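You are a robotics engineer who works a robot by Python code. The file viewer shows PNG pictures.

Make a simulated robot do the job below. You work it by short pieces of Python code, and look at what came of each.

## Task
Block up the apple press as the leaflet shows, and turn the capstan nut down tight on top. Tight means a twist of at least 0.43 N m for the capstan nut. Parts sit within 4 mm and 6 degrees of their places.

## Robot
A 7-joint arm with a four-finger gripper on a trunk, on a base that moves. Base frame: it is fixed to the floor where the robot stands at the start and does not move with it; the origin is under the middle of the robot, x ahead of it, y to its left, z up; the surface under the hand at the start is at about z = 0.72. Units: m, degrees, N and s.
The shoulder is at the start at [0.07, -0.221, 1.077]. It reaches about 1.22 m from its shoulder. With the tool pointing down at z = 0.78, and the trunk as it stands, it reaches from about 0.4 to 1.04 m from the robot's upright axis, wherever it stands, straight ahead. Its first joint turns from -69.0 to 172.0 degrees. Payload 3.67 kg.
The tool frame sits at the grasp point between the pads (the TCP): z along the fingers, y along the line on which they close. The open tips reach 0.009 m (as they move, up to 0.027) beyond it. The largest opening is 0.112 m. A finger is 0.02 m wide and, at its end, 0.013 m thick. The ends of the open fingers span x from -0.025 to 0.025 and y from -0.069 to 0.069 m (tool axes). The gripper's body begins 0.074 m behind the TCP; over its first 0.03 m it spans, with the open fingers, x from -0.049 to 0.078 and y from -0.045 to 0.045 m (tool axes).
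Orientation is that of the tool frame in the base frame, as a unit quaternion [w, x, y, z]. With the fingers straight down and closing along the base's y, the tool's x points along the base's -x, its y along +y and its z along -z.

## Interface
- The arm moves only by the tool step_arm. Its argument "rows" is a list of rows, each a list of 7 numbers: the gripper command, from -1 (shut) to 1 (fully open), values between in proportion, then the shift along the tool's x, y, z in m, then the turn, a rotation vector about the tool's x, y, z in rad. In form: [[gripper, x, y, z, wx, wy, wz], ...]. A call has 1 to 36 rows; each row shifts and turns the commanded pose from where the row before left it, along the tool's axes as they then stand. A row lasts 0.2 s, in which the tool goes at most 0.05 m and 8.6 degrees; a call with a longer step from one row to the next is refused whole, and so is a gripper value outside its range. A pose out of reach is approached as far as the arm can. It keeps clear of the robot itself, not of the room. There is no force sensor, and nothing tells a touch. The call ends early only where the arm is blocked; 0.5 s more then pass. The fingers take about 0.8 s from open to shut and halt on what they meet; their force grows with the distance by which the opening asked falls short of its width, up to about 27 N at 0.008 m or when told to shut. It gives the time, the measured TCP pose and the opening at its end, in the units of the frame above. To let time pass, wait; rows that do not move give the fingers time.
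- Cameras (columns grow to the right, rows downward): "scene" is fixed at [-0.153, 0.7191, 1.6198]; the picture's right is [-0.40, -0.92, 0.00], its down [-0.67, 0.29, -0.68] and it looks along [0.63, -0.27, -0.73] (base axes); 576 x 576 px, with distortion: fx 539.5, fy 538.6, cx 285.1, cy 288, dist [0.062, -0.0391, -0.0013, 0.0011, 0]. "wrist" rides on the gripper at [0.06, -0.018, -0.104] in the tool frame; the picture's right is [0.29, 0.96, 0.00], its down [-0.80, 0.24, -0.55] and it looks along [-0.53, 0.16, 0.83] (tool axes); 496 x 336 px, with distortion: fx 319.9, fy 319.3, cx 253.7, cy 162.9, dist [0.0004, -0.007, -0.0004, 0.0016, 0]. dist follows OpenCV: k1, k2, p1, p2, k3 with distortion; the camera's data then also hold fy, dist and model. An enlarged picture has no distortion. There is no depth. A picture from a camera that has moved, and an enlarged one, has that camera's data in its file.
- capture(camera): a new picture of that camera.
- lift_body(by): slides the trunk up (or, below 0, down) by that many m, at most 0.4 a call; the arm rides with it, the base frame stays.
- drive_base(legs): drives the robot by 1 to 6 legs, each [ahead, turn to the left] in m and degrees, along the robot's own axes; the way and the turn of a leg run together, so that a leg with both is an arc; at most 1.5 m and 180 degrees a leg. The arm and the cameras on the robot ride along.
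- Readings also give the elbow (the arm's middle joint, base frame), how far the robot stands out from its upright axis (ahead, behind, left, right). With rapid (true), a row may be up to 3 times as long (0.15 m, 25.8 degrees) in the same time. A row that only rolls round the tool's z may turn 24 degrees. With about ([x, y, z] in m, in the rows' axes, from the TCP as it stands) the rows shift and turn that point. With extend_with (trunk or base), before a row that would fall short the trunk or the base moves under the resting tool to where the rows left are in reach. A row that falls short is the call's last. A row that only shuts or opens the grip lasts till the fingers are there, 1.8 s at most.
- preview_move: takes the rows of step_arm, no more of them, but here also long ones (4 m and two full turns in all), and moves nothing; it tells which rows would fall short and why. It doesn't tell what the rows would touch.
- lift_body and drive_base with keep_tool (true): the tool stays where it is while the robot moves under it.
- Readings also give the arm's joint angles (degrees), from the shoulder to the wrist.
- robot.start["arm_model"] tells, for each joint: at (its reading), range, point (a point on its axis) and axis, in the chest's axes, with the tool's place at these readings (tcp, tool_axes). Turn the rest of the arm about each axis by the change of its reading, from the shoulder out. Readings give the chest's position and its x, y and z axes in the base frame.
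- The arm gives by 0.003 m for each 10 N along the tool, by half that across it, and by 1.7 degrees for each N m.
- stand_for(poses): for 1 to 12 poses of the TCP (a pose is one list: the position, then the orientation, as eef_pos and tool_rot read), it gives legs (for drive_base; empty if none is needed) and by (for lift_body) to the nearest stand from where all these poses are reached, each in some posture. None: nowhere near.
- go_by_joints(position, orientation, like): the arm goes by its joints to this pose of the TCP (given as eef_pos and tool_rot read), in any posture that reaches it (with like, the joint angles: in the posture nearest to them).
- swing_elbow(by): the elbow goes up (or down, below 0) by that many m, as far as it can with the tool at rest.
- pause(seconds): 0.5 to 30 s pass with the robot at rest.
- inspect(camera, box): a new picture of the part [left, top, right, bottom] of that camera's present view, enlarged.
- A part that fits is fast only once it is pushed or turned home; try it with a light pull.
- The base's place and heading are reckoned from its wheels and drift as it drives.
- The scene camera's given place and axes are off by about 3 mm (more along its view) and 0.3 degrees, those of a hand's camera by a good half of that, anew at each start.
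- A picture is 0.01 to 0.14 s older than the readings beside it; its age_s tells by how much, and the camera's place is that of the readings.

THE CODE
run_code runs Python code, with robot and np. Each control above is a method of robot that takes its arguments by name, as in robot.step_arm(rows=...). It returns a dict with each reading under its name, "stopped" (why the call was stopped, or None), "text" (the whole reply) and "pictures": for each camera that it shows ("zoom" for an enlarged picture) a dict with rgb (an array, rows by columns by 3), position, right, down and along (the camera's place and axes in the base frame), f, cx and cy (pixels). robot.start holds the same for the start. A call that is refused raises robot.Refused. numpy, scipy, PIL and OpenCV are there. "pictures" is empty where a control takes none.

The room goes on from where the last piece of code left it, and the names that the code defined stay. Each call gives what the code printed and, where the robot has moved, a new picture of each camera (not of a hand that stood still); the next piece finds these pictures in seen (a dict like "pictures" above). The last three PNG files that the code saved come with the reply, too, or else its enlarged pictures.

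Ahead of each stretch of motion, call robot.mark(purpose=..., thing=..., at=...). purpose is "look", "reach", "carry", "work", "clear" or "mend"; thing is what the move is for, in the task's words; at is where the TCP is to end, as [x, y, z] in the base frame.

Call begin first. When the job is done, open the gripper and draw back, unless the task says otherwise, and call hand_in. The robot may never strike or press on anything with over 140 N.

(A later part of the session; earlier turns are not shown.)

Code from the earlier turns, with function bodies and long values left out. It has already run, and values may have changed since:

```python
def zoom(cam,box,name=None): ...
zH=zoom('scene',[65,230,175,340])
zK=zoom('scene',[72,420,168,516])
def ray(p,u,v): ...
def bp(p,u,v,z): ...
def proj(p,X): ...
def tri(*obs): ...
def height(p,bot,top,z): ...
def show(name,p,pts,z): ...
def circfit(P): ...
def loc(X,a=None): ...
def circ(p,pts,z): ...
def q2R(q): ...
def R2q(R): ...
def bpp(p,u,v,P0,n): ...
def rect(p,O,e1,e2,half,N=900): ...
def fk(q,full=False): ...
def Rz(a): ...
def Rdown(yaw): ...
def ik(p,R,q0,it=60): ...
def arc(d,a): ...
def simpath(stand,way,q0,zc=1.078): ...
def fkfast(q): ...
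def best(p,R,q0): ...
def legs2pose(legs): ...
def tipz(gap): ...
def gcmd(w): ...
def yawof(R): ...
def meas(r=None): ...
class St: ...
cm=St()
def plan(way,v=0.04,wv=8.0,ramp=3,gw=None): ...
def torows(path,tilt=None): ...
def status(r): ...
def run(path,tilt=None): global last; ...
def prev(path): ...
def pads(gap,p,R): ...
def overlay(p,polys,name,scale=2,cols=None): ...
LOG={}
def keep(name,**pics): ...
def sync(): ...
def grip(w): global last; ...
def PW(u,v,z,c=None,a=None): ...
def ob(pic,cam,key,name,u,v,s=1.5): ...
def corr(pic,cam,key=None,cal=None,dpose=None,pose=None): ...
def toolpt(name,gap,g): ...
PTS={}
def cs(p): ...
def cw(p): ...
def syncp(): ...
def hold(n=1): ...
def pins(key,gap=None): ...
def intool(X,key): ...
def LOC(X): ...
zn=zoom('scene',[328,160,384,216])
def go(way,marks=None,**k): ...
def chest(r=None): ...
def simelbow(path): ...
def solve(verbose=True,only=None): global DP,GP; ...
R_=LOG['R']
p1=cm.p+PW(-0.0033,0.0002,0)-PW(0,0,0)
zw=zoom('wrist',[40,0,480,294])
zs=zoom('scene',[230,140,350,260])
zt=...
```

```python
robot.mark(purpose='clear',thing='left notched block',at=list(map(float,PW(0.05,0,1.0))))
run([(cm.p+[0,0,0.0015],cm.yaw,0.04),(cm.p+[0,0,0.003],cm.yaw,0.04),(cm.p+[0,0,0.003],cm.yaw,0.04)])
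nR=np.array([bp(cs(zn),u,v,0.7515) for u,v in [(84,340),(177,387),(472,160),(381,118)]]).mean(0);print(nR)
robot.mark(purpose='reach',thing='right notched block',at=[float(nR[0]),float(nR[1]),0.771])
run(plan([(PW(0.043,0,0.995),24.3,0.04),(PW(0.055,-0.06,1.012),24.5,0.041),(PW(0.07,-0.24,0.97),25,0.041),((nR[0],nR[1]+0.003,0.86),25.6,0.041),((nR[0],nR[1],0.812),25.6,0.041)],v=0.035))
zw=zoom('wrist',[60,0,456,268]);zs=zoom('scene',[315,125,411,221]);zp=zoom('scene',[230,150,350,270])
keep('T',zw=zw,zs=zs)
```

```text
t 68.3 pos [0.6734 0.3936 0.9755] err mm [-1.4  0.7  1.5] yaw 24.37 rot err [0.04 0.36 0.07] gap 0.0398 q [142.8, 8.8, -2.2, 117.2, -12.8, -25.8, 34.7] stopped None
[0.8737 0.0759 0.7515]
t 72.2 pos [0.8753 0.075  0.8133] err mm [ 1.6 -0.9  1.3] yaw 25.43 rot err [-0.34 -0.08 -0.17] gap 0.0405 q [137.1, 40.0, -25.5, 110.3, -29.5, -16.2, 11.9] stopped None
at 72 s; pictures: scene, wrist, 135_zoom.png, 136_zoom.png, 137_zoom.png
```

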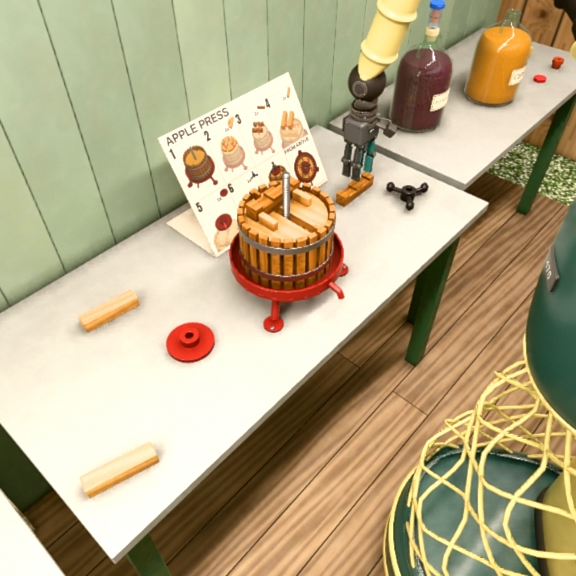

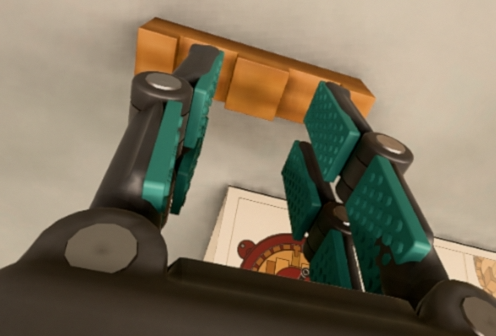

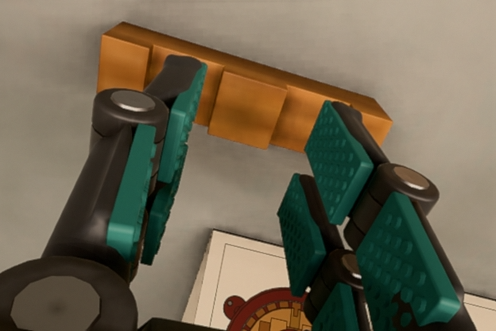

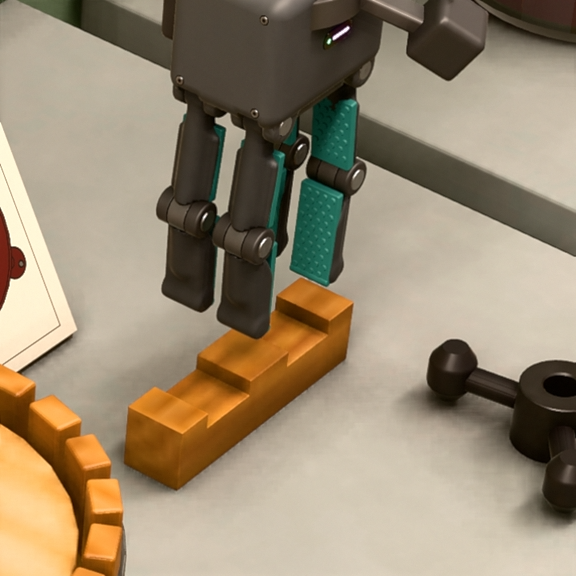

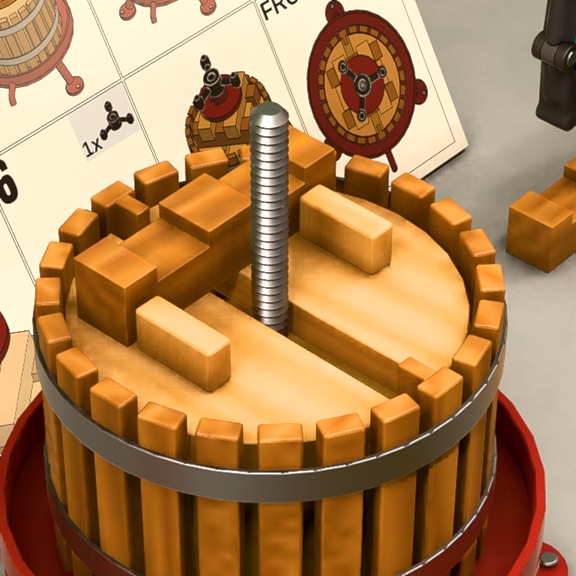

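```python
zp3=zp;T_=LOG['T']
X=LOC(np.array([bp(cs(zp),u,v,0.953) for u,v in [(74,260),(125,289),(336,149),(159,205),(209,233)]]));print(X)
for z in (0.7495,0.7515,0.7535):
    X=np.array([bp(cw(zw),u,v,z) for u,v in [(223,69),(288,88),(266,150),(207,133)]]);print(z,X.mean(0),intool(X.mean(0),'T'),np.linalg.norm(X-np.roll(X,1,0),axis=1))
X=np.array([bp(cw(zw),u,v,0.7515) for u,v in [(103,35),(393,122)]]);d=X[1]-X[0];print(np.linalg.norm(d),np.degrees(np.arctan2(d[1],d[0]))-90)
print(tri((cw(zw),103,35),(cs(zn),472,160)),tri((cw(zw),393,122),(cs(zn),177,387)))
print(proj(cs(zs),pins('T')),'obs (265,247) (359,179) (284,128)')
```

```text
[[ 0.0535  0.0616  0.953 ]
 [ 0.0245  0.0609  0.953 ]
 [ 0.0247 -0.0693  0.953 ]
 [ 0.0536  0.0111  0.953 ]
 [ 0.0247  0.0108  0.953 ]]
0.7495 [0.8732 0.0736 0.7495] [[ 0.0024 -0.      0.0638]] [0.0298 0.0287 0.0305 0.0285]
0.7515 [0.8727 0.0731 0.7515] [[ 0.0031 -0.0003  0.0618]] [0.0295 0.0283 0.0301 0.0282]
0.7535 [0.8721 0.0726 0.7535] [[ 0.0038 -0.0005  0.0598]] [0.0291 0.028  0.0297 0.0278]
0.1267676350144159 25.6840989266166
(array([0.8876, 0.0107, 0.7519]), [0.0006, 0.0006]) (array([0.8332, 0.1264, 0.7496]), [0.001, 0.001])
[[264.3825 247.5766]
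 [356.3067 179.7974]
 [283.8763 128.0744]] obs (265,247) (359,179) (284,128)
at 72 s; pictures: none, as the robot has not moved
```

```python
p1=cm.p+np.array([-0.0026,-0.0019,-0.0424])
run(plan([((p1[0],p1[1],p1[2]+0.02),25.7,0.041),(p1,25.7,0.041)],v=0.015))
zw=zoom('wrist',[120,20,400,210]);keep('U',zw=zw)
grip(0.0);run(hold(1))
robot.mark(purpose='carry',thing='right notched block',at=list(map(float,PW(-0.038,0,0.973))))
run(plan([(p1+[0,0,0.04],25.7,0.0)],v=0.02))
zw=zoom('wrist',[80,0,440,240]);zs=zoom('scene',[315,125,411,221]);zq=zoom('scene',[236,172,316,252])
keep('V',zw=zw,zs=zs)
```

```text
t 73.7 pos [0.8695 0.0726 0.7714] err mm [-1.6 -1.4  1.8] yaw 25.43 rot err [-0.36  0.04 -0.27] gap 0.0405 q [131.6, 41.1, -23.4, 109.0, -29.4, -12.8, 12.0] stopped None
t 74.3 pos [0.8691 0.0728 0.7718] err mm [-2.  -1.2  2.2] yaw 25.43 rot err [-0.36  0.04 -0.27] gap 0.0291 q [131.6, 41.0, -23.4, 109.1, -29.4, -12.9, 12.1] stopped None
t 74.6 pos [0.8691 0.0728 0.7718] err mm [-2.  -1.2  2.2] yaw 25.43 rot err [-0.36  0.04 -0.27] gap 0.0291 q [131.6, 41.0, -23.4, 109.1, -29.4, -12.9, 12.1] stopped None
t 75.9 pos [0.8701 0.0717 0.8104] err mm [-1.  -2.3  0.8] yaw 25.43 rot err [-0.25  0.06 -0.27] gap 0.0291 q [137.5, 40.6, -25.6, 111.0, -32.2, -15.9, 14.2] stopped None
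at 76 s; pictures: scene, wrist, 144_zoom.png, 145_zoom.png, 146_zoom.png
```

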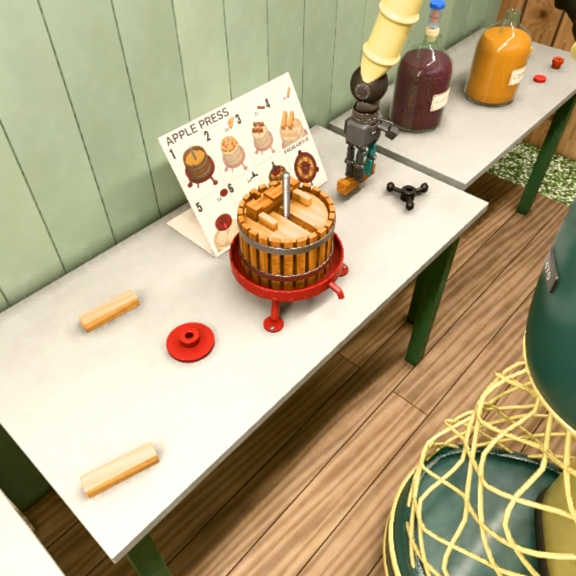

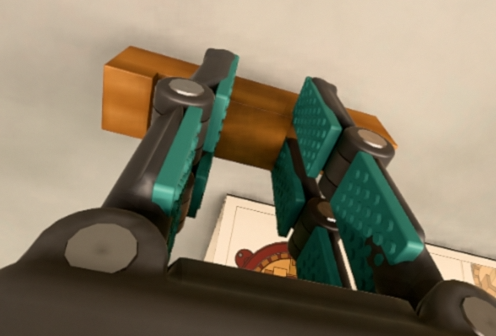

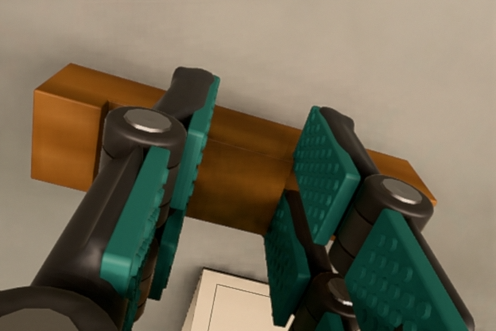

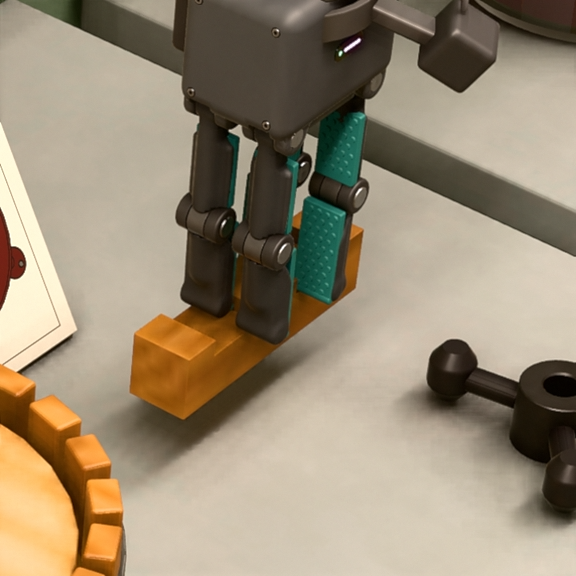

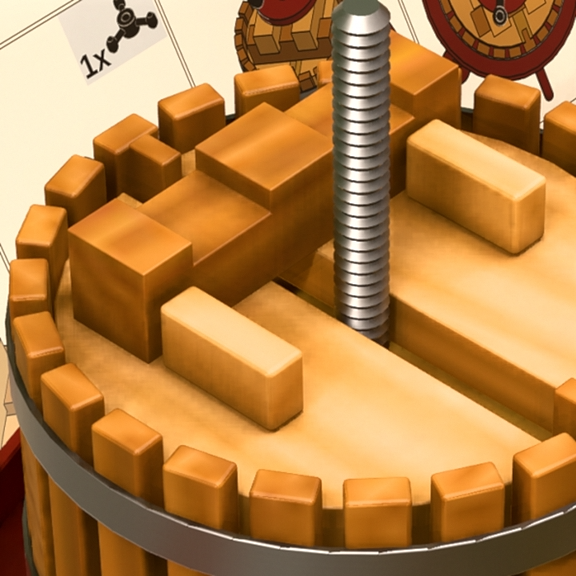

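```python
V_=LOG['V']
print(intool([bp(cw(zw),u,v,V_['p'][2]-0.0198) for u,v in [(34,90),(31,178),(437,204)]],'V'))
print(intool([tri((cw(zw),34,90),(cs(zs),364,229))[0],tri((cw(zw),437,204),(cs(zs),189,361))[0],tri((cw(zw),408,160),(cs(zs),184,420))[0]],'V'))
for z in (0.951,0.952,0.953):print(LOC(np.array([bp(cs(zq),u,v,z) for u,v in [(68,233),(143,277),(460,67)]])).round(4).tolist())
print(LOC(np.array([bp(cs(zq),u,v,0.9215) for u,v in [(147,364),(75,318),(272,432),(163,362),(517,256)]])))
robot.mark(purpose='mend',thing='left notched block',at=list(map(float,PW(0.036,-0.130,0.99))))
run(plan([((p1[0]-0.005,p1[1]+0.005,0.87),25.5,0),(PW(0.05,-0.24,0.985),24.5,0),(PW(0.036,-0.146,0.992),24.3,0)],v=0.03))
zw=zoom('wrist',[40,0,496,305]);zs=zoom('scene',[235,110,365,240])
keep('W',zw=zw,zs=zs)
```

```text
[[ 0.011  -0.0636  0.0201]
 [-0.0177 -0.0635  0.02  ]
 [ 0.0106  0.0631  0.0196]]
[[ 0.0097 -0.0637  0.0209]
 [ 0.009   0.0649  0.0219]
 [ 0.0097  0.0648  0.0531]]
[[0.0552, 0.06, 0.951], [0.0263, 0.0597, 0.951], [0.0264, -0.0709, 0.951]]
[[0.0543, 0.0609, 0.952], [0.0254, 0.0606, 0.952], [0.0255, -0.0698, 0.952]]
[[0.0533, 0.0617, 0.953], [0.0245, 0.0614, 0.953], [0.0246, -0.0688, 0.953]]
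[[ 0.0253  0.0609  0.9215]
 [ 0.0545  0.0604  0.9215]
 [-0.0202  0.0583  0.9215]
 [ 0.0226  0.0573  0.9215]
 [-0.0193 -0.0447  0.9215]]
t 79.2 pos [0.7302 0.2548 0.9951] err mm [-2.3 -3.7  3.1] yaw 24.24 rot err [-0.09 -0.14 -0.06] gap 0.0291 q [150.8, 17.8, -14.2, 123.8, -19.8, -24.6, 27.1] stopped None
at 79 s; pictures: scene, wrist, 149_zoom.png, 150_zoom.png
```

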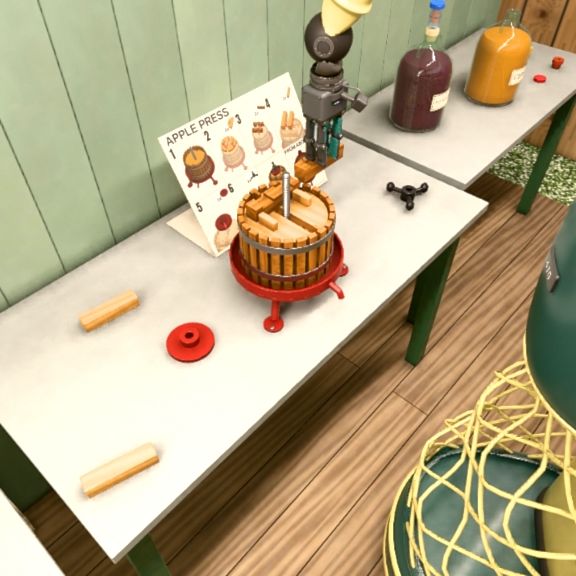

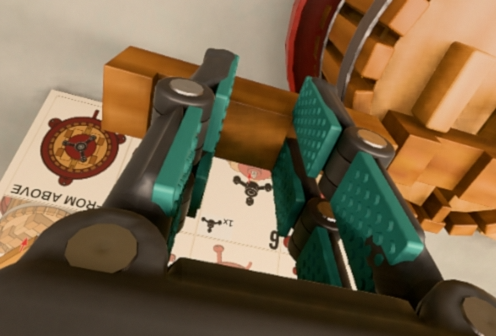

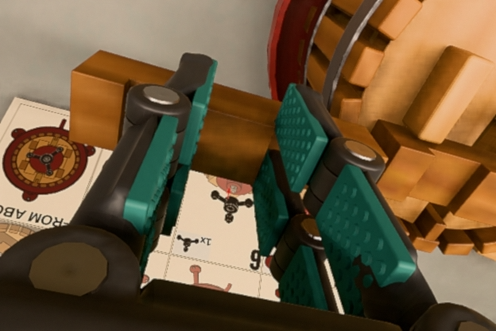

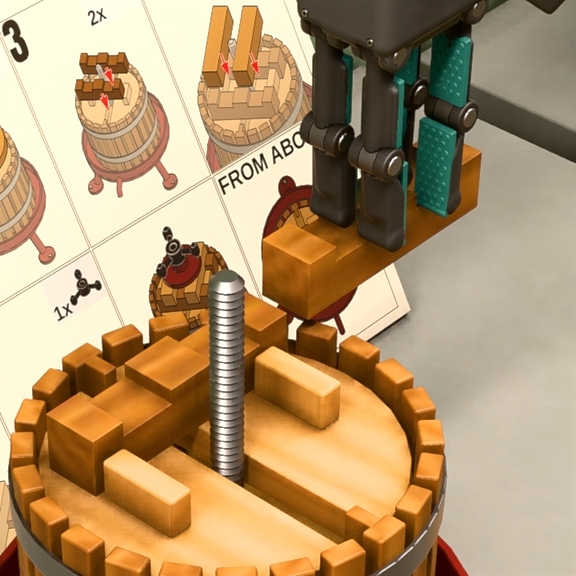

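```python
W_=LOG['W']
print('tcp',LOC(W_['p']),'cm',LOC(cm.p))
print(proj(cs(zs),pins('W')),'obs (392,163) (470,117) (389,57)')
print('far corner',LOC(tri((cw(zw),71,70),(cs(zs),481,153))[0]))
for z in (0.973,0.975):print(LOC(np.array([bp(cs(zs),u,v,z) for u,v in [(308,264),(262,239),(481,153)]])))
print('first blk corner',LOC(tri((cw(zw),401,147),(cs(zs),288,314))[0]), LOC(np.array([bp(cw(zw),u,v,0.952) for u,v in [(401,147),(435,156),(372,192)]])))
zw2=zoom('wrist',[360,70,496,230])
```

```text
tcp [[ 0.0323 -0.1484  0.9951]] cm [[ 0.036 -0.146  0.992]]
[[395.8785 165.149 ]
 [471.3365 117.0199]
 [400.8958  56.4175]] obs (392,163) (470,117) (389,57)
far corner [[ 0.0248 -0.2137  0.9719]]
[[ 0.0254 -0.0836  0.973 ]
 [ 0.055  -0.0842  0.973 ]
 [ 0.0247 -0.2121  0.973 ]]
[[ 0.0236 -0.0814  0.975 ]
 [ 0.053  -0.082   0.975 ]
 [ 0.0228 -0.2095  0.975 ]]
first blk corner [[ 0.0247 -0.0694  0.9525]] [[ 0.0247 -0.0691  0.952 ]
 [ 0.0244 -0.0507  0.952 ]
 [ 0.0525 -0.069   0.952 ]]
at 79 s; pictures: 152_zoom.png
```

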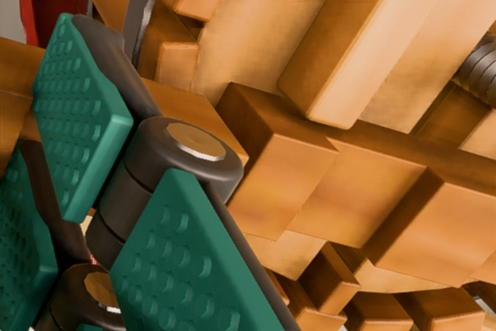

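```python
def dPW(du,dv,dz=0): return PW(du,dv,dz)-PW(0,0,0)
run(plan([(cm.p+dPW(0,0.0185,-0.002),24.3,0)],v=0.005,ramp=2))
zq=zoom('scene',[236,172,316,252]);zw2=zoom('wrist',[360,70,496,230])
print(LOC(meas()[0]))
```

```text
t 80.7 pos [0.7253 0.273  0.9927] err mm [ 0.4 -2.4  2.7] yaw 24.24 rot err [-0.09 -0.14 -0.06] gap 0.0291 q [149.6, 16.7, -12.5, 123.0, -18.8, -24.6, 28.1] stopped None
[[ 0.0353 -0.1298  0.9927]]
at 81 s; pictures: scene, wrist, 154_zoom.png, 155_zoom.png
```

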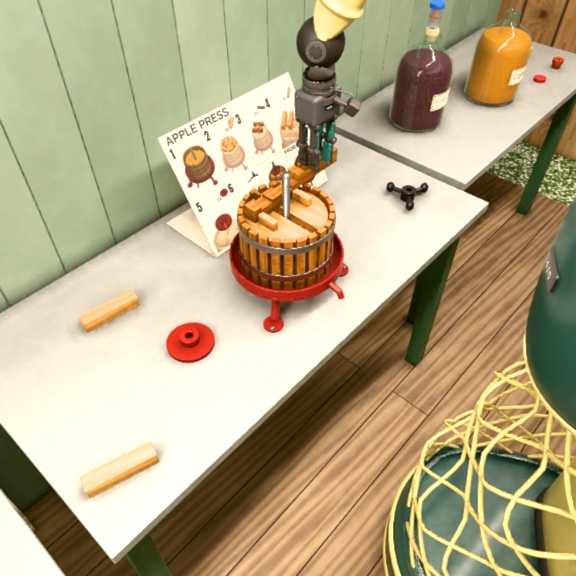

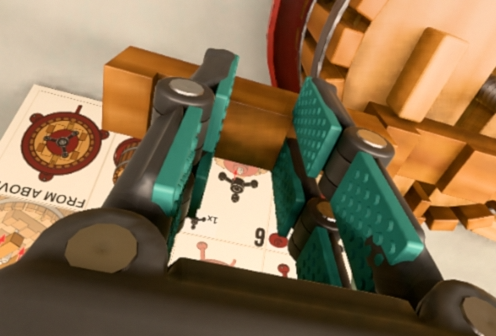

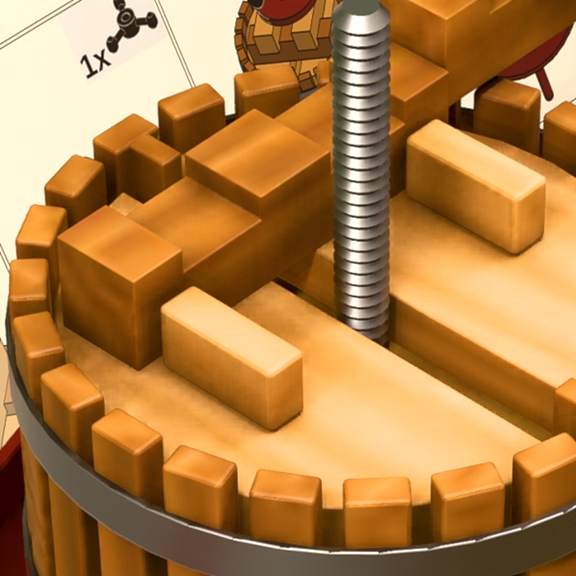

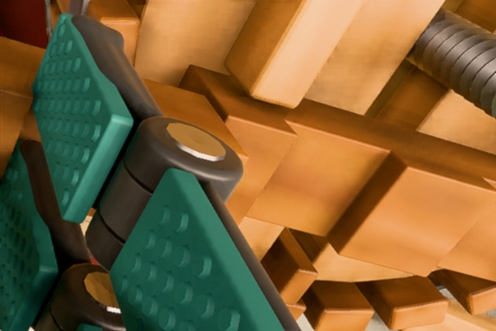

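```python
X=LOC(np.array([bp(cs(zq),u,v,0.9523) for u,v in [(57,240),(133,284),(448,75)]]));print(X)
assert abs(X[1,1]+X[2,1])<0.003
off=np.array([-0.001,-0.003,0.0028])   # measured minus my commanded pose
cm.p=cm.p+off
robot.mark(purpose='carry',thing='right notched block',at=list(map(float,PW(-0.043,0,0.973))))
run(plan([(PW(0.03,-0.136,1.005),24.3,0),(PW(-0.035,-0.11,1.012),24.3,0),(PW(-0.052,-0.05,1.012),24.3,0),(PW(-0.046,0,1.002),24.3,0)],v=0.022))
zw=zoom('wrist',[40,0,496,305]);zs=zoom('scene',[230,150,350,270])
keep('X',zw=zw,zs=zs)
```

```text
[[ 0.054   0.0654  0.9523]
 [ 0.025   0.0648  0.9523]
 [ 0.0252 -0.0643  0.9523]]
t 83.3 pos [0.5987 0.3609 1.0012] err mm [ 1.   3.  -0.8] yaw 24.24 rot err [-0.11 -0.02 -0.06] gap 0.0291 q [149.3, 5.2, -0.2, 127.2, -11.7, -22.5, 38.2] stopped None
at 83 s; pictures: scene, wrist, 158_zoom.png, 159_zoom.png
```

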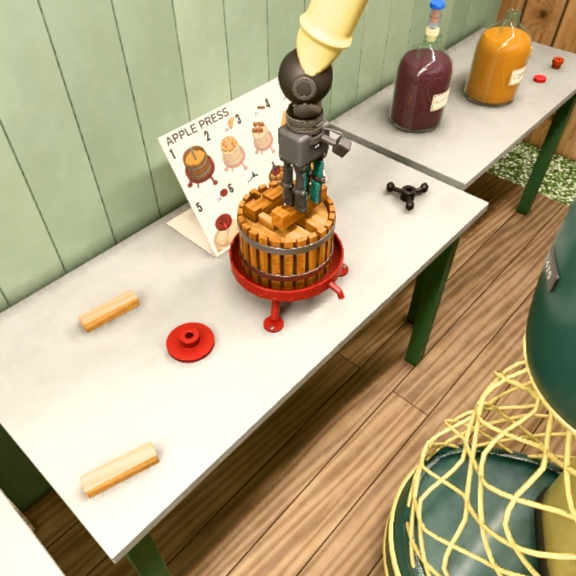

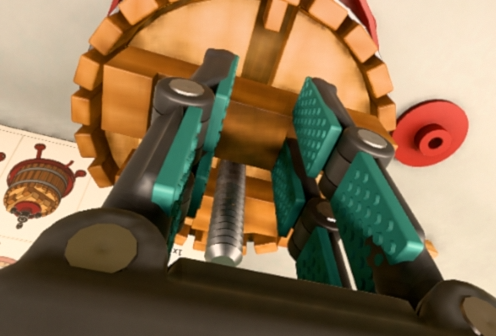

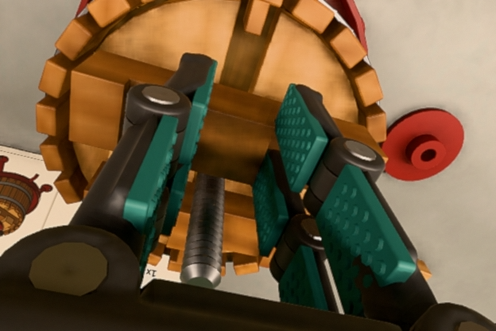

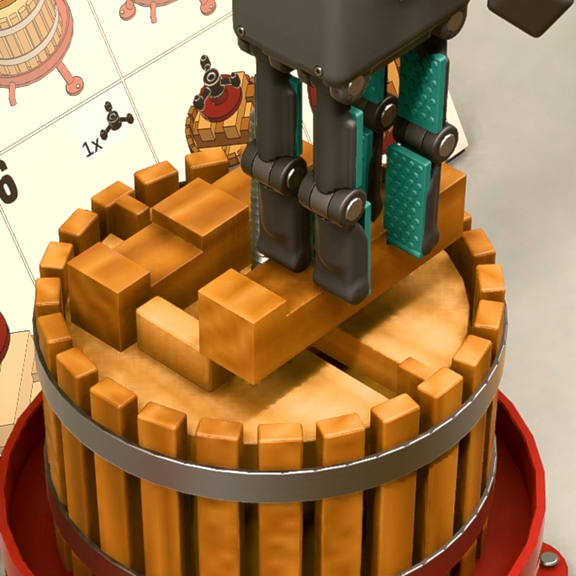

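```python
X_=LOG['X']
print('tcp',LOC(X_['p']),'cm',LOC(cm.p))
print(proj(cs(zs),pins('X')),'obs (354,209) (448,145) (354,89)')
print('far corner',LOC(tri((cw(zw),71,70),(cs(zs),467,174))[0]))
print('rib',LOC(np.array([bp(cw(zw),u,v,0.9325) for u,v in [(247,30),(262,35)]])),'tip',LOC(bp(cw(zw),201,286,1.0208)))
for z in (0.9795,0.981):
    print(LOC(np.array([bp(cs(zs),u,v,z) for u,v in [(198,291),(253,324),(467,174)]])))
    print('w',LOC(np.array([bp(cw(zw),u,v,z) for u,v in [(71,70),(69,140)]])))
```

```text
tcp [[-0.0439  0.0024  1.0012]] cm [[-0.046  0.     1.002]]
[[352.2774 211.7591]
 [446.0702 147.6448]
 [353.8353  89.1243]] obs (354,209) (448,145) (354,89)
far corner [[-0.0527 -0.0626  0.9816]]
rib [[-0.0751 -0.0027  0.9325]
 [-0.075   0.0048  0.9325]] tip [[-0.0009  0.0008  1.0208]]
[[-0.0217  0.0651  0.9795]
 [-0.0514  0.0654  0.9795]
 [-0.0509 -0.0649  0.9795]]
w [[-0.0518 -0.0634  0.9795]
 [-0.0223 -0.0632  0.9795]]
[[-0.023   0.0665  0.981 ]
 [-0.0527  0.0667  0.981 ]
 [-0.0521 -0.0633  0.981 ]]
w [[-0.0524 -0.0629  0.981 ]
 [-0.0233 -0.0626  0.981 ]]
at 83 s; pictures: none, as the robot has not moved
```

```python
p1=cm.p+dPW(0,-0.0014,0)
run(plan([(p1+[0,0,-0.012],24.3,0),(p1+[0,0,-0.029],24.3,0)],v=0.01,ramp=2))
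zs=zoom('scene',[230,150,350,270]);zw=zoom('wrist',[40,0,496,305]);keep('Y',zw=zw,zs=zs)
```

```text
t 84.5 pos [0.5979 0.3591 0.9754] err mm [-0.4  2.5  2.4] yaw 24.37 rot err [-0.09 -0.14  0.07] gap 0.0291 q [146.2, 4.9, -0.5, 127.3, -11.7, -19.3, 38.2] stopped None
at 85 s; pictures: scene, wrist, 162_zoom.png, 163_zoom.png
```

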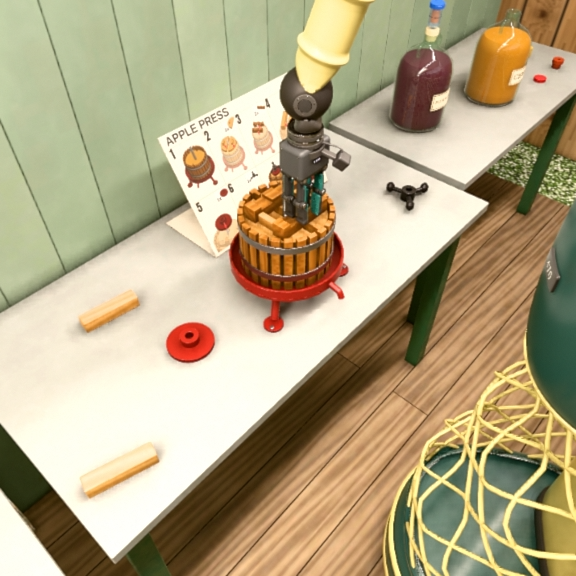

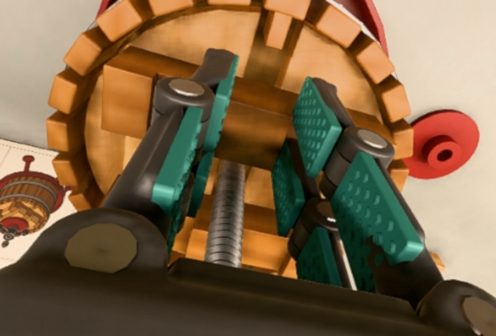

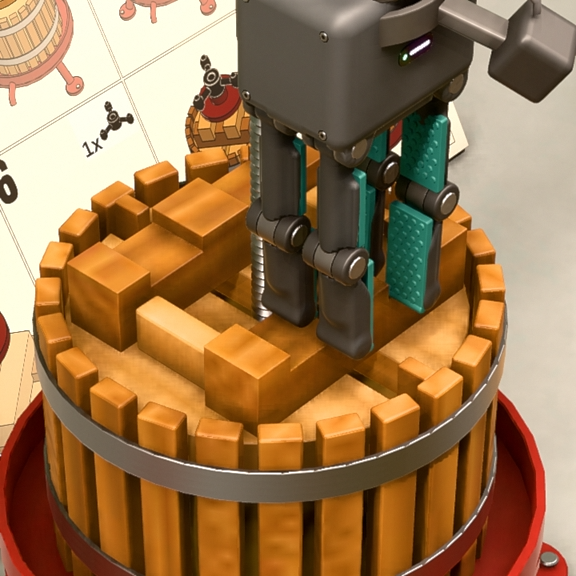

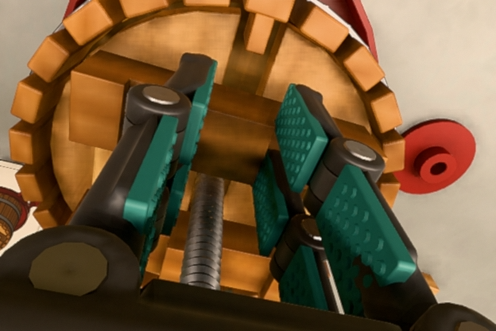

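```python
Y_=LOG['Y']
print('far corner',LOC(tri((cw(zw),71,69),(cs(zs),468,230))[0]))
print(LOC(np.array([bp(cs(zs),u,v,0.9525) for u,v in [(205,346),(259,380),(468,230)]])))
print('rib',LOC(np.array([bp(cw(zw),u,v,0.9325) for u,v in [(245,50),(262,55)]])))
robot.mark(purpose='clear',thing='right notched block',at=list(map(float,PW(-0.05,0,1.0))))
grip(0.037)
zs=zoom('scene',[230,150,350,270]);zw=zoom('wrist',[40,0,496,305]);keep('Z',zw=zw,zs=zs)
```

```text
far corner [[-0.0559 -0.0615  0.9553]]
[[-0.0241  0.0645  0.9525]
 [-0.0541  0.0651  0.9525]
 [-0.0537 -0.0644  0.9525]]
rib [[-0.0749 -0.0024  0.9325]
 [-0.075   0.0049  0.9325]]
t 85.1 pos [0.5965 0.3593 0.9751] err mm [-1.8  2.7  2.1] yaw 24.37 rot err [ 0.02 -0.11  0.07] gap 0.0364 q [146.2, 4.9, -0.4, 127.3, -11.7, -19.2, 38.2] stopped None
at 85 s; pictures: scene, wrist, 166_zoom.png, 167_zoom.png
```

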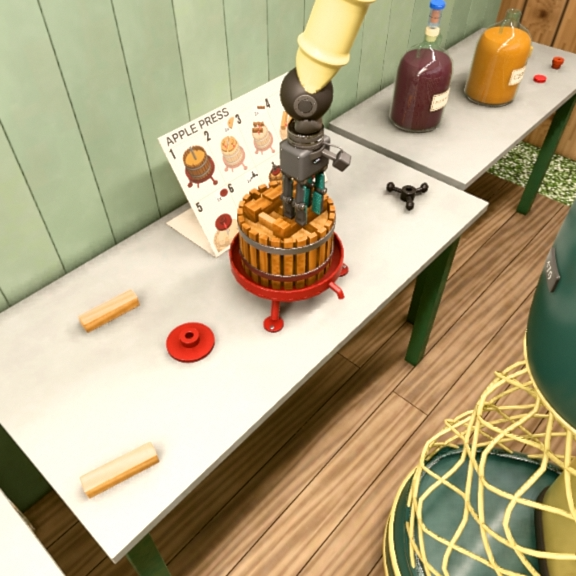

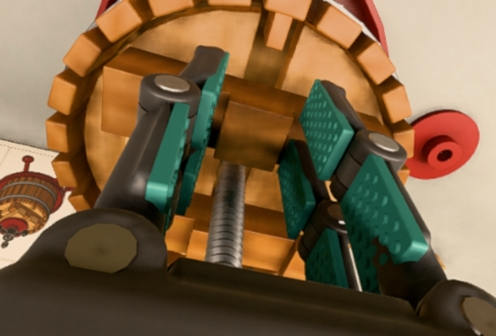

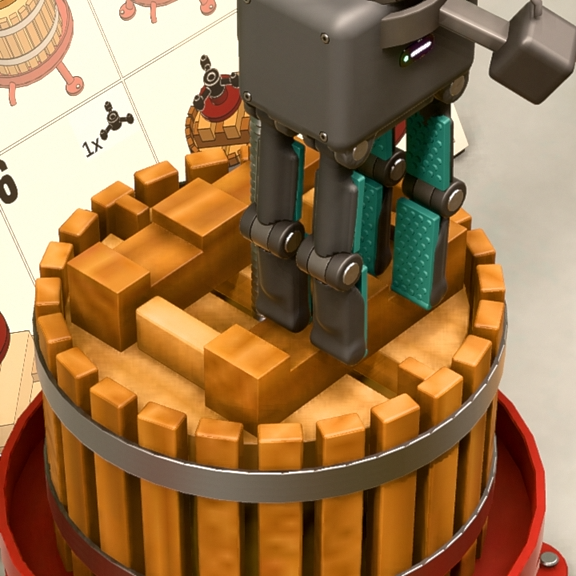

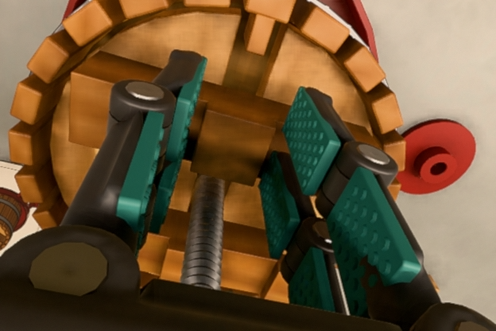

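```python
b1=show('bar1',cs(zH),[(70,452),(101,496),(377,349),(345,311)],0.749).mean(0)
b2=show('bar2',cs(zK),[(49,342),(79,429),(505,209),(469,130)],0.749).mean(0)
def dirv(a): return np.array([np.cos(np.radians(a)),np.sin(np.radians(a)),0])
y1=106.1;g1=b1-0.042*dirv(y1);print(g1)
cm.p=cm.p+np.array([0,0.002,0.0012])
l0=LOC(cm.p)[0]
pa=plan([(cm.p+[0,0,0.022],24.3,0.037)],v=0.011,ramp=2)[:-1]
run(plan([(cm.p+[0,0,0.024],24.3,0.037)],v=0.012,ramp=1))
robot.mark(purpose='reach',thing='first bar',at=[float(g1[0]),float(g1[1]),0.760])
pa=plan([(PW(-0.055,0.05,1.015),30,0.04),(PW(0.03,0.21,0.98),68,0.05),((g1[0]-0.003,g1[1]-0.008,0.86),103,0.052),((g1[0],g1[1],0.80),y1,0.052)],v=0.035)
run(pa)
zw=zoom('wrist',[100,0,420,214]);zs=zoom('scene',[60,240,180,360]);zp=zoom('scene',[230,150,350,270])
keep('a',zw=zw,zs=zs)
```

```text
bar1
[[0.6944 0.8305 0.749 ]
 [0.666  0.8226 0.749 ]
 [0.7013 0.7039 0.749 ]
 [0.7282 0.7116 0.749 ]]
  sides [(np.float64(0.1236), np.float64(105.9)), (np.float64(0.0294), np.float64(-164.4)), (np.float64(0.1238), np.float64(-73.5)), (np.float64(0.028), np.float64(16.0))] mean [0.6975 0.7672 0.749 ]
bar2
[[0.3358 0.8789 0.749 ]
 [0.3076 0.8752 0.749 ]
 [0.3248 0.7531 0.749 ]
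 [0.3529 0.7568 0.749 ]]
  sides [(np.float64(0.1233), np.float64(98.0)), (np.float64(0.0284), np.float64(-172.4)), (np.float64(0.1232), np.float64(-82.0)), (np.float64(0.0284), np.float64(7.5))] mean [0.3303 0.816  0.749 ]
[0.7091 0.7268 0.749 ]
t 86.2 pos [0.5971 0.3584 0.9954] err mm [-1.2 -0.2 -2.8] yaw 24.37 rot err [-0.11 -0.02  0.07] gap 0.0364 q [148.8, 5.0, -0.4, 127.6, -11.4, -21.6, 37.9] stopped None
t 90.1 pos [0.7078 0.7256 0.7972] err mm [-1.3 -1.2 -2.8] yaw 105.85 rot err [-0.23  0.46 -0.25] gap 0.0511 q [102.9, 6.3, 25.0, 60.5, -34.6, -49.5, -27.3] stopped None
at 90 s; pictures: scene, wrist, 171_zoom.png, 172_zoom.png, 173_zoom.png
```

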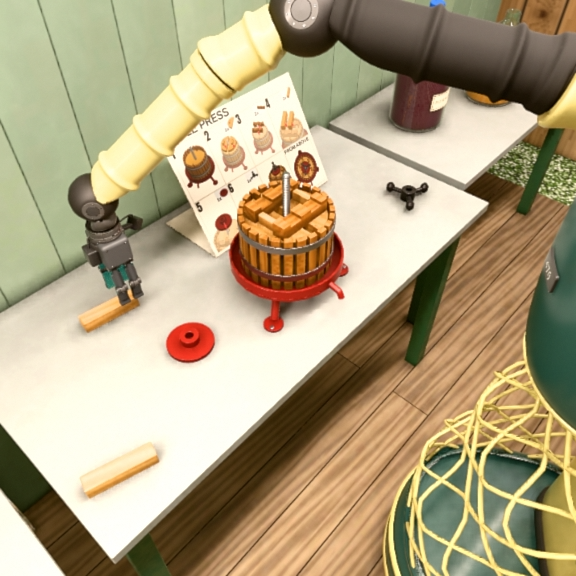

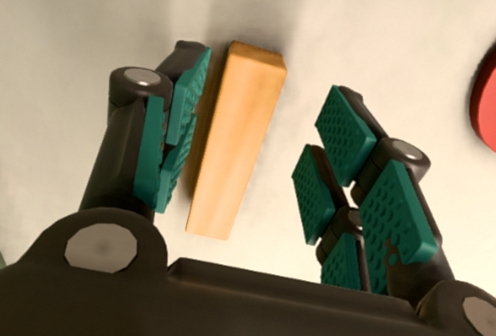

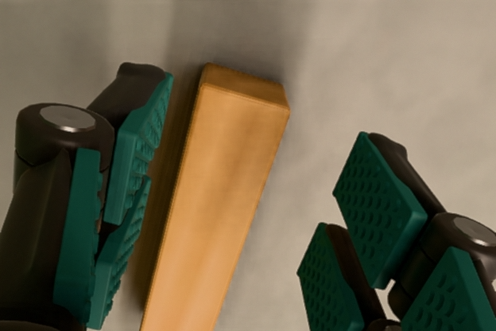

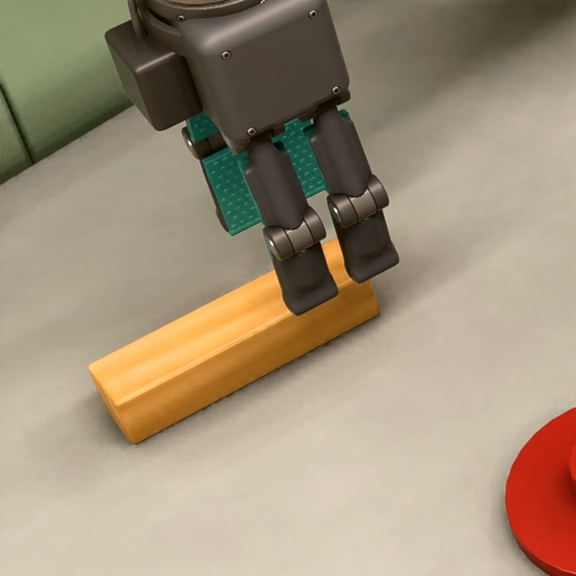

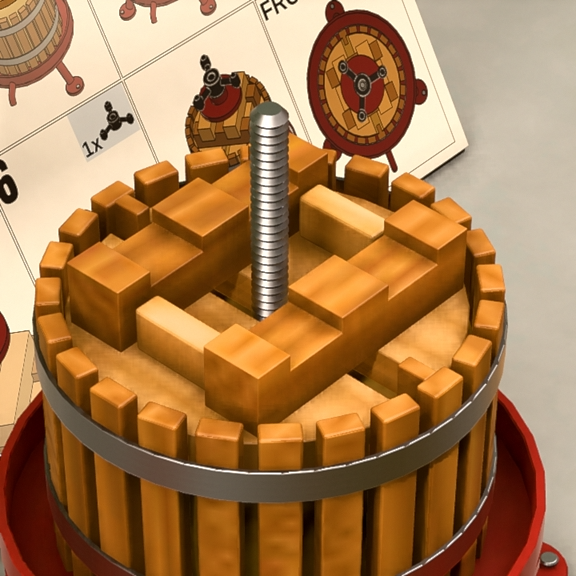

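```python
zp4=zp;a_=LOG['a']
print(LOC(np.array([bp(cs(zp),u,v,0.9525) for u,v in [(205,346),(259,380),(467,231),(414,200),(67,264),(118,294),(327,154)]])))
wpic=seen['wrist']
X=np.array([bp(cw(zw),u,v,0.749) for u,v in [(199,82),(291,110)]]+[bp(cw(wpic),u,v,0.749) for u,v in [(227,239),(185,231)]])
print(X,X.mean(0),intool(X,'a'),np.linalg.norm(X-np.roll(X,1,0),axis=1))
```

```text
[[-0.0241  0.0645  0.9525]
 [-0.0541  0.0651  0.9525]
 [-0.0538 -0.0636  0.9525]
 [-0.0235 -0.0649  0.9525]
 [ 0.0542  0.065   0.9525]
 [ 0.0248  0.0647  0.9525]
 [ 0.0256 -0.0645  0.9525]]
[[0.7321 0.7124 0.749 ]
 [0.7038 0.7045 0.749 ]
 [0.671  0.8195 0.749 ]
 [0.6983 0.8278 0.749 ]] [0.7013 0.7661 0.749 ] [[ 0.0192 -0.0202  0.0481]
 [ 0.0191  0.0092  0.0483]
 [-0.1005  0.0093  0.0481]
 [-0.101  -0.0192  0.0479]] [0.1202 0.0294 0.1196 0.0285]
at 90 s; pictures: none, as the robot has not moved
```

```python
def padpts(key): 
    L=LOG[key];return [ (L['p']+L['R']@toolpt('@t'+s+str(i),L['gap'],GP))[None] for s in '+-' for i in range(4)]
def knuck(key):
    L=LOG[key];o=[]
    for s in '+-':
        k=toolpt('@k'+s,L['gap'],GP);o+=[(L['p']+L['R']@k)[None],(L['p']+L['R']@(k*[-1,1,1]))[None]]
    return o
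zs2=zoom('scene',[85,245,155,315])
overlay(cs(zs2),padpts('a')+knuck('a'),'o1.png')
for P in [tri((cw(wpic),227,239),(cs(zH),101,496)),tri((cw(wpic),185,231),(cs(zH),70,452)),tri((cw(zw),199,82),(cs(zH),345,311)),tri((cw(zw),291,110),(cs(zH),377,349))]:print(P)
```

```text
(array([0.6693, 0.823 , 0.7455]), [0.0, 0.0])
(array([0.6974, 0.8309, 0.7459]), [0.0, 0.0])
(array([0.7317, 0.7124, 0.7459]), [0.0008, 0.0008])
(array([0.7032, 0.7044, 0.7472]), [0.0005, 0.0005])
at 90 s; pictures: o1.png
```

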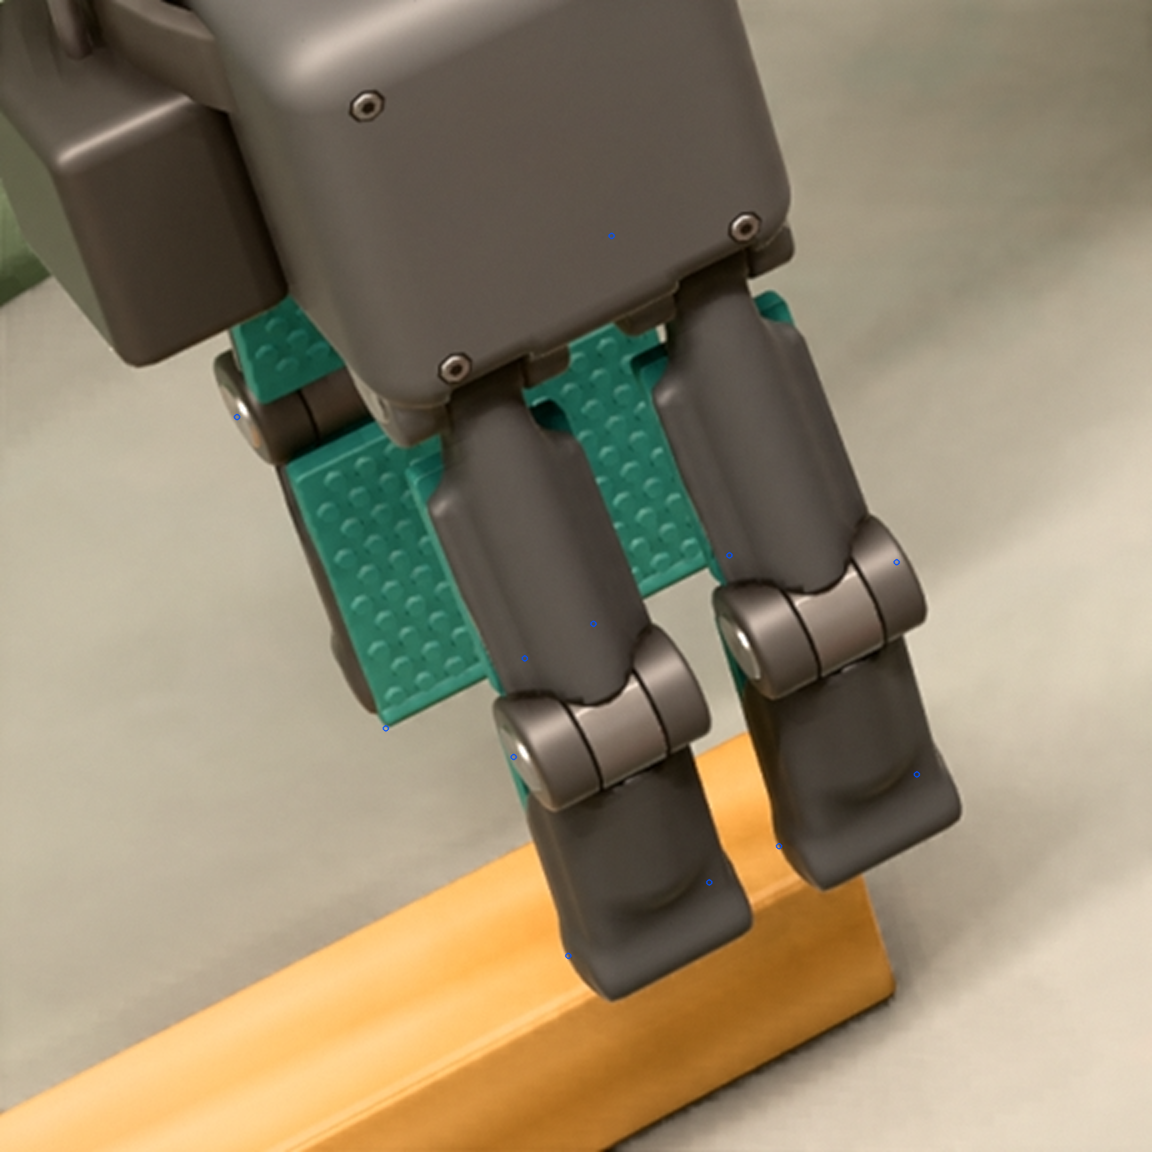

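```python
cm.p=a_['p']+np.array([0,0,0.0005])
g1=np.array([0.7118,0.7272,0.760])
run(plan([(g1+[0,0,0.02],y1,0.048),(g1,y1,0.045)],v=0.015))
grip(0.0);run(hold(1))
robot.mark(purpose='carry',thing='first bar',at=list(map(float,PW(-0.042,-0.030,0.984))))
run(plan([(g1+[0,0,0.04],y1,0.0)],v=0.02))
zw=zoom('wrist',[100,0,420,290]);zs=zoom('scene',[60,240,180,360])
keep('b',zw=zw,zs=zs)
```

```text
t 91.5 pos [0.7124 0.7285 0.7574] err mm [ 0.6  1.3 -2.6] yaw 106.26 rot err [-0.32 -0.05  0.16] gap 0.045 q [98.9, 5.4, 24.6, 56.5, -34.5, -49.2, -28.5] stopped None
t 92.3 pos [0.7128 0.7278 0.7585] err mm [ 1.   0.6 -1.5] yaw 106.17 rot err [-0.16 -0.02  0.07] gap 0.0304 q [99.0, 5.4, 24.6, 56.7, -34.5, -49.1, -28.5] stopped None
t 92.6 pos [0.7127 0.7278 0.7585] err mm [ 0.9  0.6 -1.5] yaw 106.17 rot err [-0.16 -0.02  0.07] gap 0.0304 q [99.0, 5.4, 24.6, 56.7, -34.5, -49.1, -28.5] stopped None
t 94.0 pos [0.7135 0.7281 0.7993] err mm [ 1.7  0.9 -0.7] yaw 106.26 rot err [-0.32 -0.05  0.16] gap 0.0304 q [102.5, 6.3, 25.4, 59.4, -35.2, -50.6, -27.6] stopped None
at 94 s; pictures: scene, wrist, 180_zoom.png, 181_zoom.png
```

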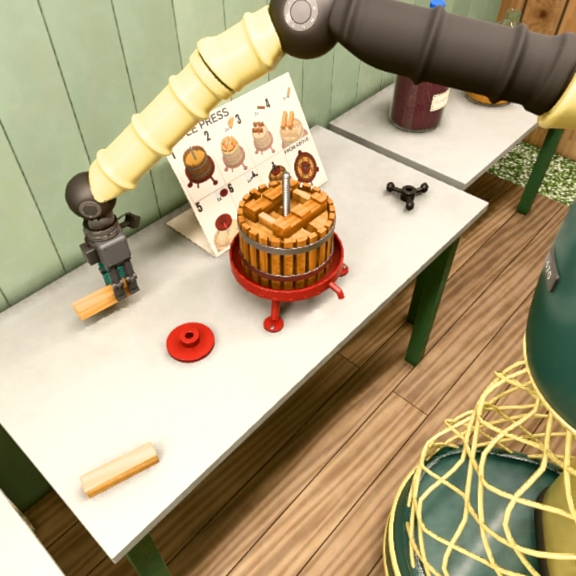

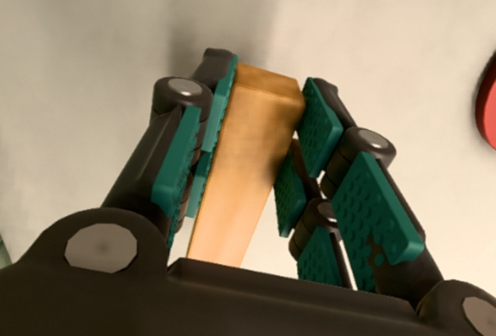

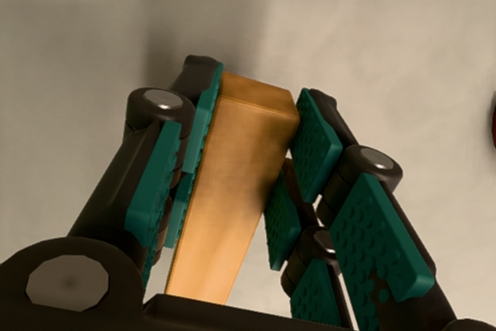

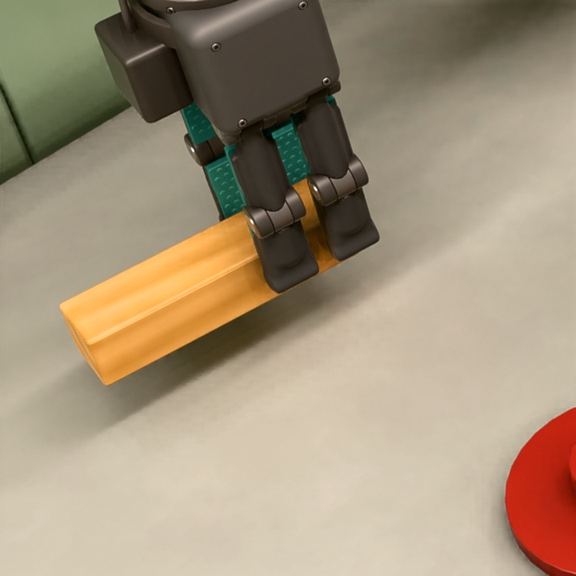

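```python
b_=LOG['b']
print(intool([bp(cs(zs),u,v,b_['p'][2]-0.012) for u,v in [(60,306),(87,345)]],'b'),intool(bp(cs(zs),107,386,b_['p'][2]-0.038),'b'))
print(intool([bp(cw(zw),u,v,b_['p'][2]-0.012) for u,v in [(219,95),(301,119),(223,305),(166,293)]],'b'))
cm.p=cm.p+np.array([0.001,0.001,-0.001])
run(plan([(g1+[-0.005,-0.005,0.10],102,0),(PW(0.02,0.19,1.04),55,0),(PW(-0.04,0.05,1.085),28,0),(PW(-0.042,-0.04,1.072),24.3,0),(PW(-0.042,-0.032,1.002),24.3,0)],v=0.033))
zw=zoom('wrist',[100,0,420,290]);zs=zoom('scene',[230,140,350,260])
keep('c',zw=zw,zs=zs)
```

```text
[[-0.104  -0.0127  0.0114]
 [-0.1045  0.0155  0.0114]] [[-0.1041  0.0172  0.0374]]
[[ 0.0192 -0.0131  0.0121]
 [ 0.0191  0.0157  0.0121]
 [-0.0812  0.0152  0.0116]
 [-0.0805 -0.0127  0.0115]]
t 99.1 pos [0.615  0.3309 1.0032] err mm [0.5 0.6 1.2] yaw 24.49 rot err [-0.11 -0.02  0.19] gap 0.0299 q [150.7, 7.9, -2.8, 128.8, -14.9, -22.2, 37.6] stopped None
at 99 s; pictures: scene, wrist, 184_zoom.png, 185_zoom.png
```

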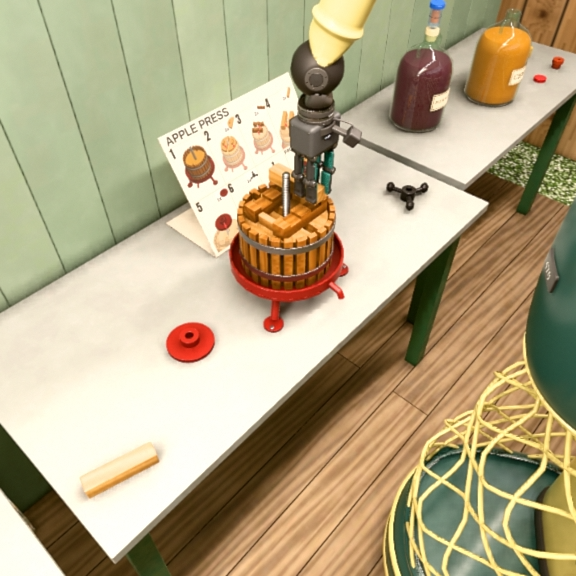

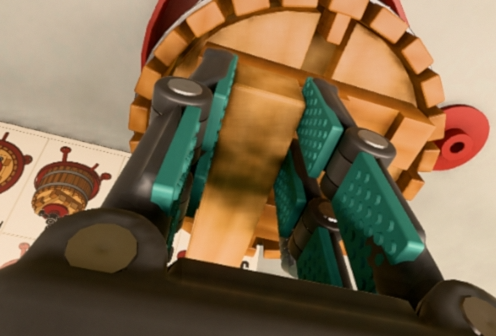

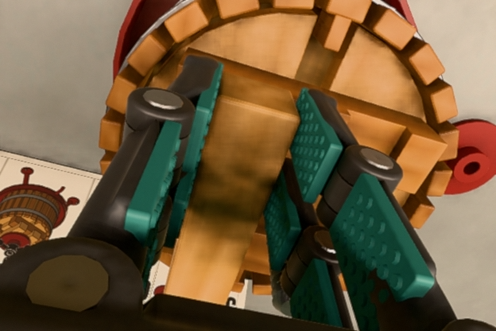

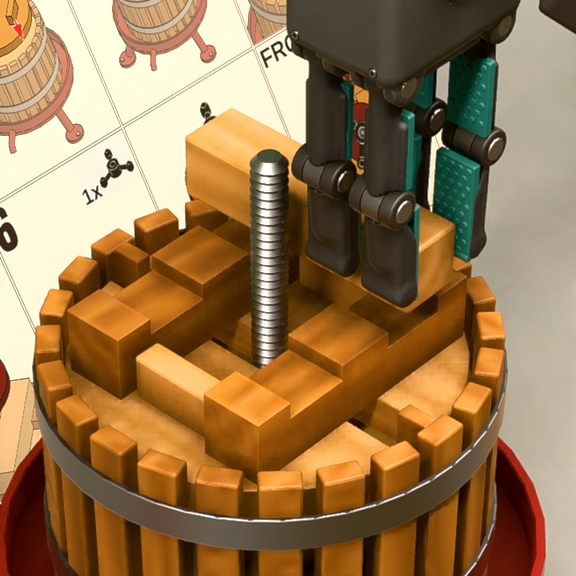

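```python
c__=LOG['c']
print('tcp',LOC(c__['p']),'cm',LOC(cm.p))
print(proj(cs(zs),pins('c')),'obs (404,213) (496,149) (410,92)')
print('tri near corner',LOC(tri((cw(zw),219,95),(cs(zs),455,223))[0]))
for z in (0.989,0.991):
    print('s',LOC(np.array([bp(cs(zs),u,v,z) for u,v in [(186,135),(232,108),(455,223)]])).round(4).tolist())
    print('w',LOC(np.array([bp(cw(zw),u,v,z) for u,v in [(219,95),(301,119),(223,305),(166,293)]])).round(4).tolist())
print('blk wrist',LOC(np.array([bp(cw(zw),u,v,0.9525) for u,v in [(448,146),(413,136)]])),'rib',LOC(np.array([bp(cw(zw),u,v,0.9325) for u,v in [(324,47),(339,52)]])))
print('lands scene',LOC(np.array([bp(cs(zs),u,v,0.9525) for u,v in [(259,428),(290,403),(343,365),(389,333),(292,335),(202,270),(151,257),(197,227),(151,319)]])))
```

```text
tcp [[-0.0414 -0.0317  1.0032]] cm [[-0.042 -0.032  1.002]]
[[405.7401 212.9867]
 [497.3929 150.0368]
 [410.2607  90.0327]] obs (404,213) (496,149) (410,92)
tri near corner [[-0.0604 -0.0464  0.9929]]
s [[0.0678, -0.0215, 0.989], [0.0671, -0.0491, 0.989], [-0.0558, -0.0505, 0.989]]
w [[-0.0601, -0.0466, 0.989], [-0.0601, -0.0173, 0.989], [0.0428, -0.0172, 0.989], [0.0423, -0.0458, 0.989]]
s [[0.0657, -0.0194, 0.991], [0.065, -0.047, 0.991], [-0.0575, -0.0484, 0.991]]
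w [[-0.0608, -0.0467, 0.991], [-0.0608, -0.0179, 0.991], [0.0403, -0.0178, 0.991], [0.0398, -0.0459, 0.991]]
blk wrist [[-0.0546  0.0649  0.9525]
 [-0.0543  0.0463  0.9525]] rib [[-0.0758 -0.0042  0.9325]
 [-0.0758  0.0033  0.9325]]
lands scene [[-0.0543  0.0653  0.9525]
 [-0.0531  0.0458  0.9525]
 [-0.053   0.0139  0.9525]
 [-0.0533 -0.0142  0.9525]
 [-0.0248  0.0136  0.9525]
 [ 0.0323  0.007   0.9525]
 [ 0.0545  0.0151  0.9525]
 [ 0.0547 -0.0133  0.9525]
 [ 0.0251  0.0451  0.9525]]
at 99 s; pictures: none, as the robot has not moved
```

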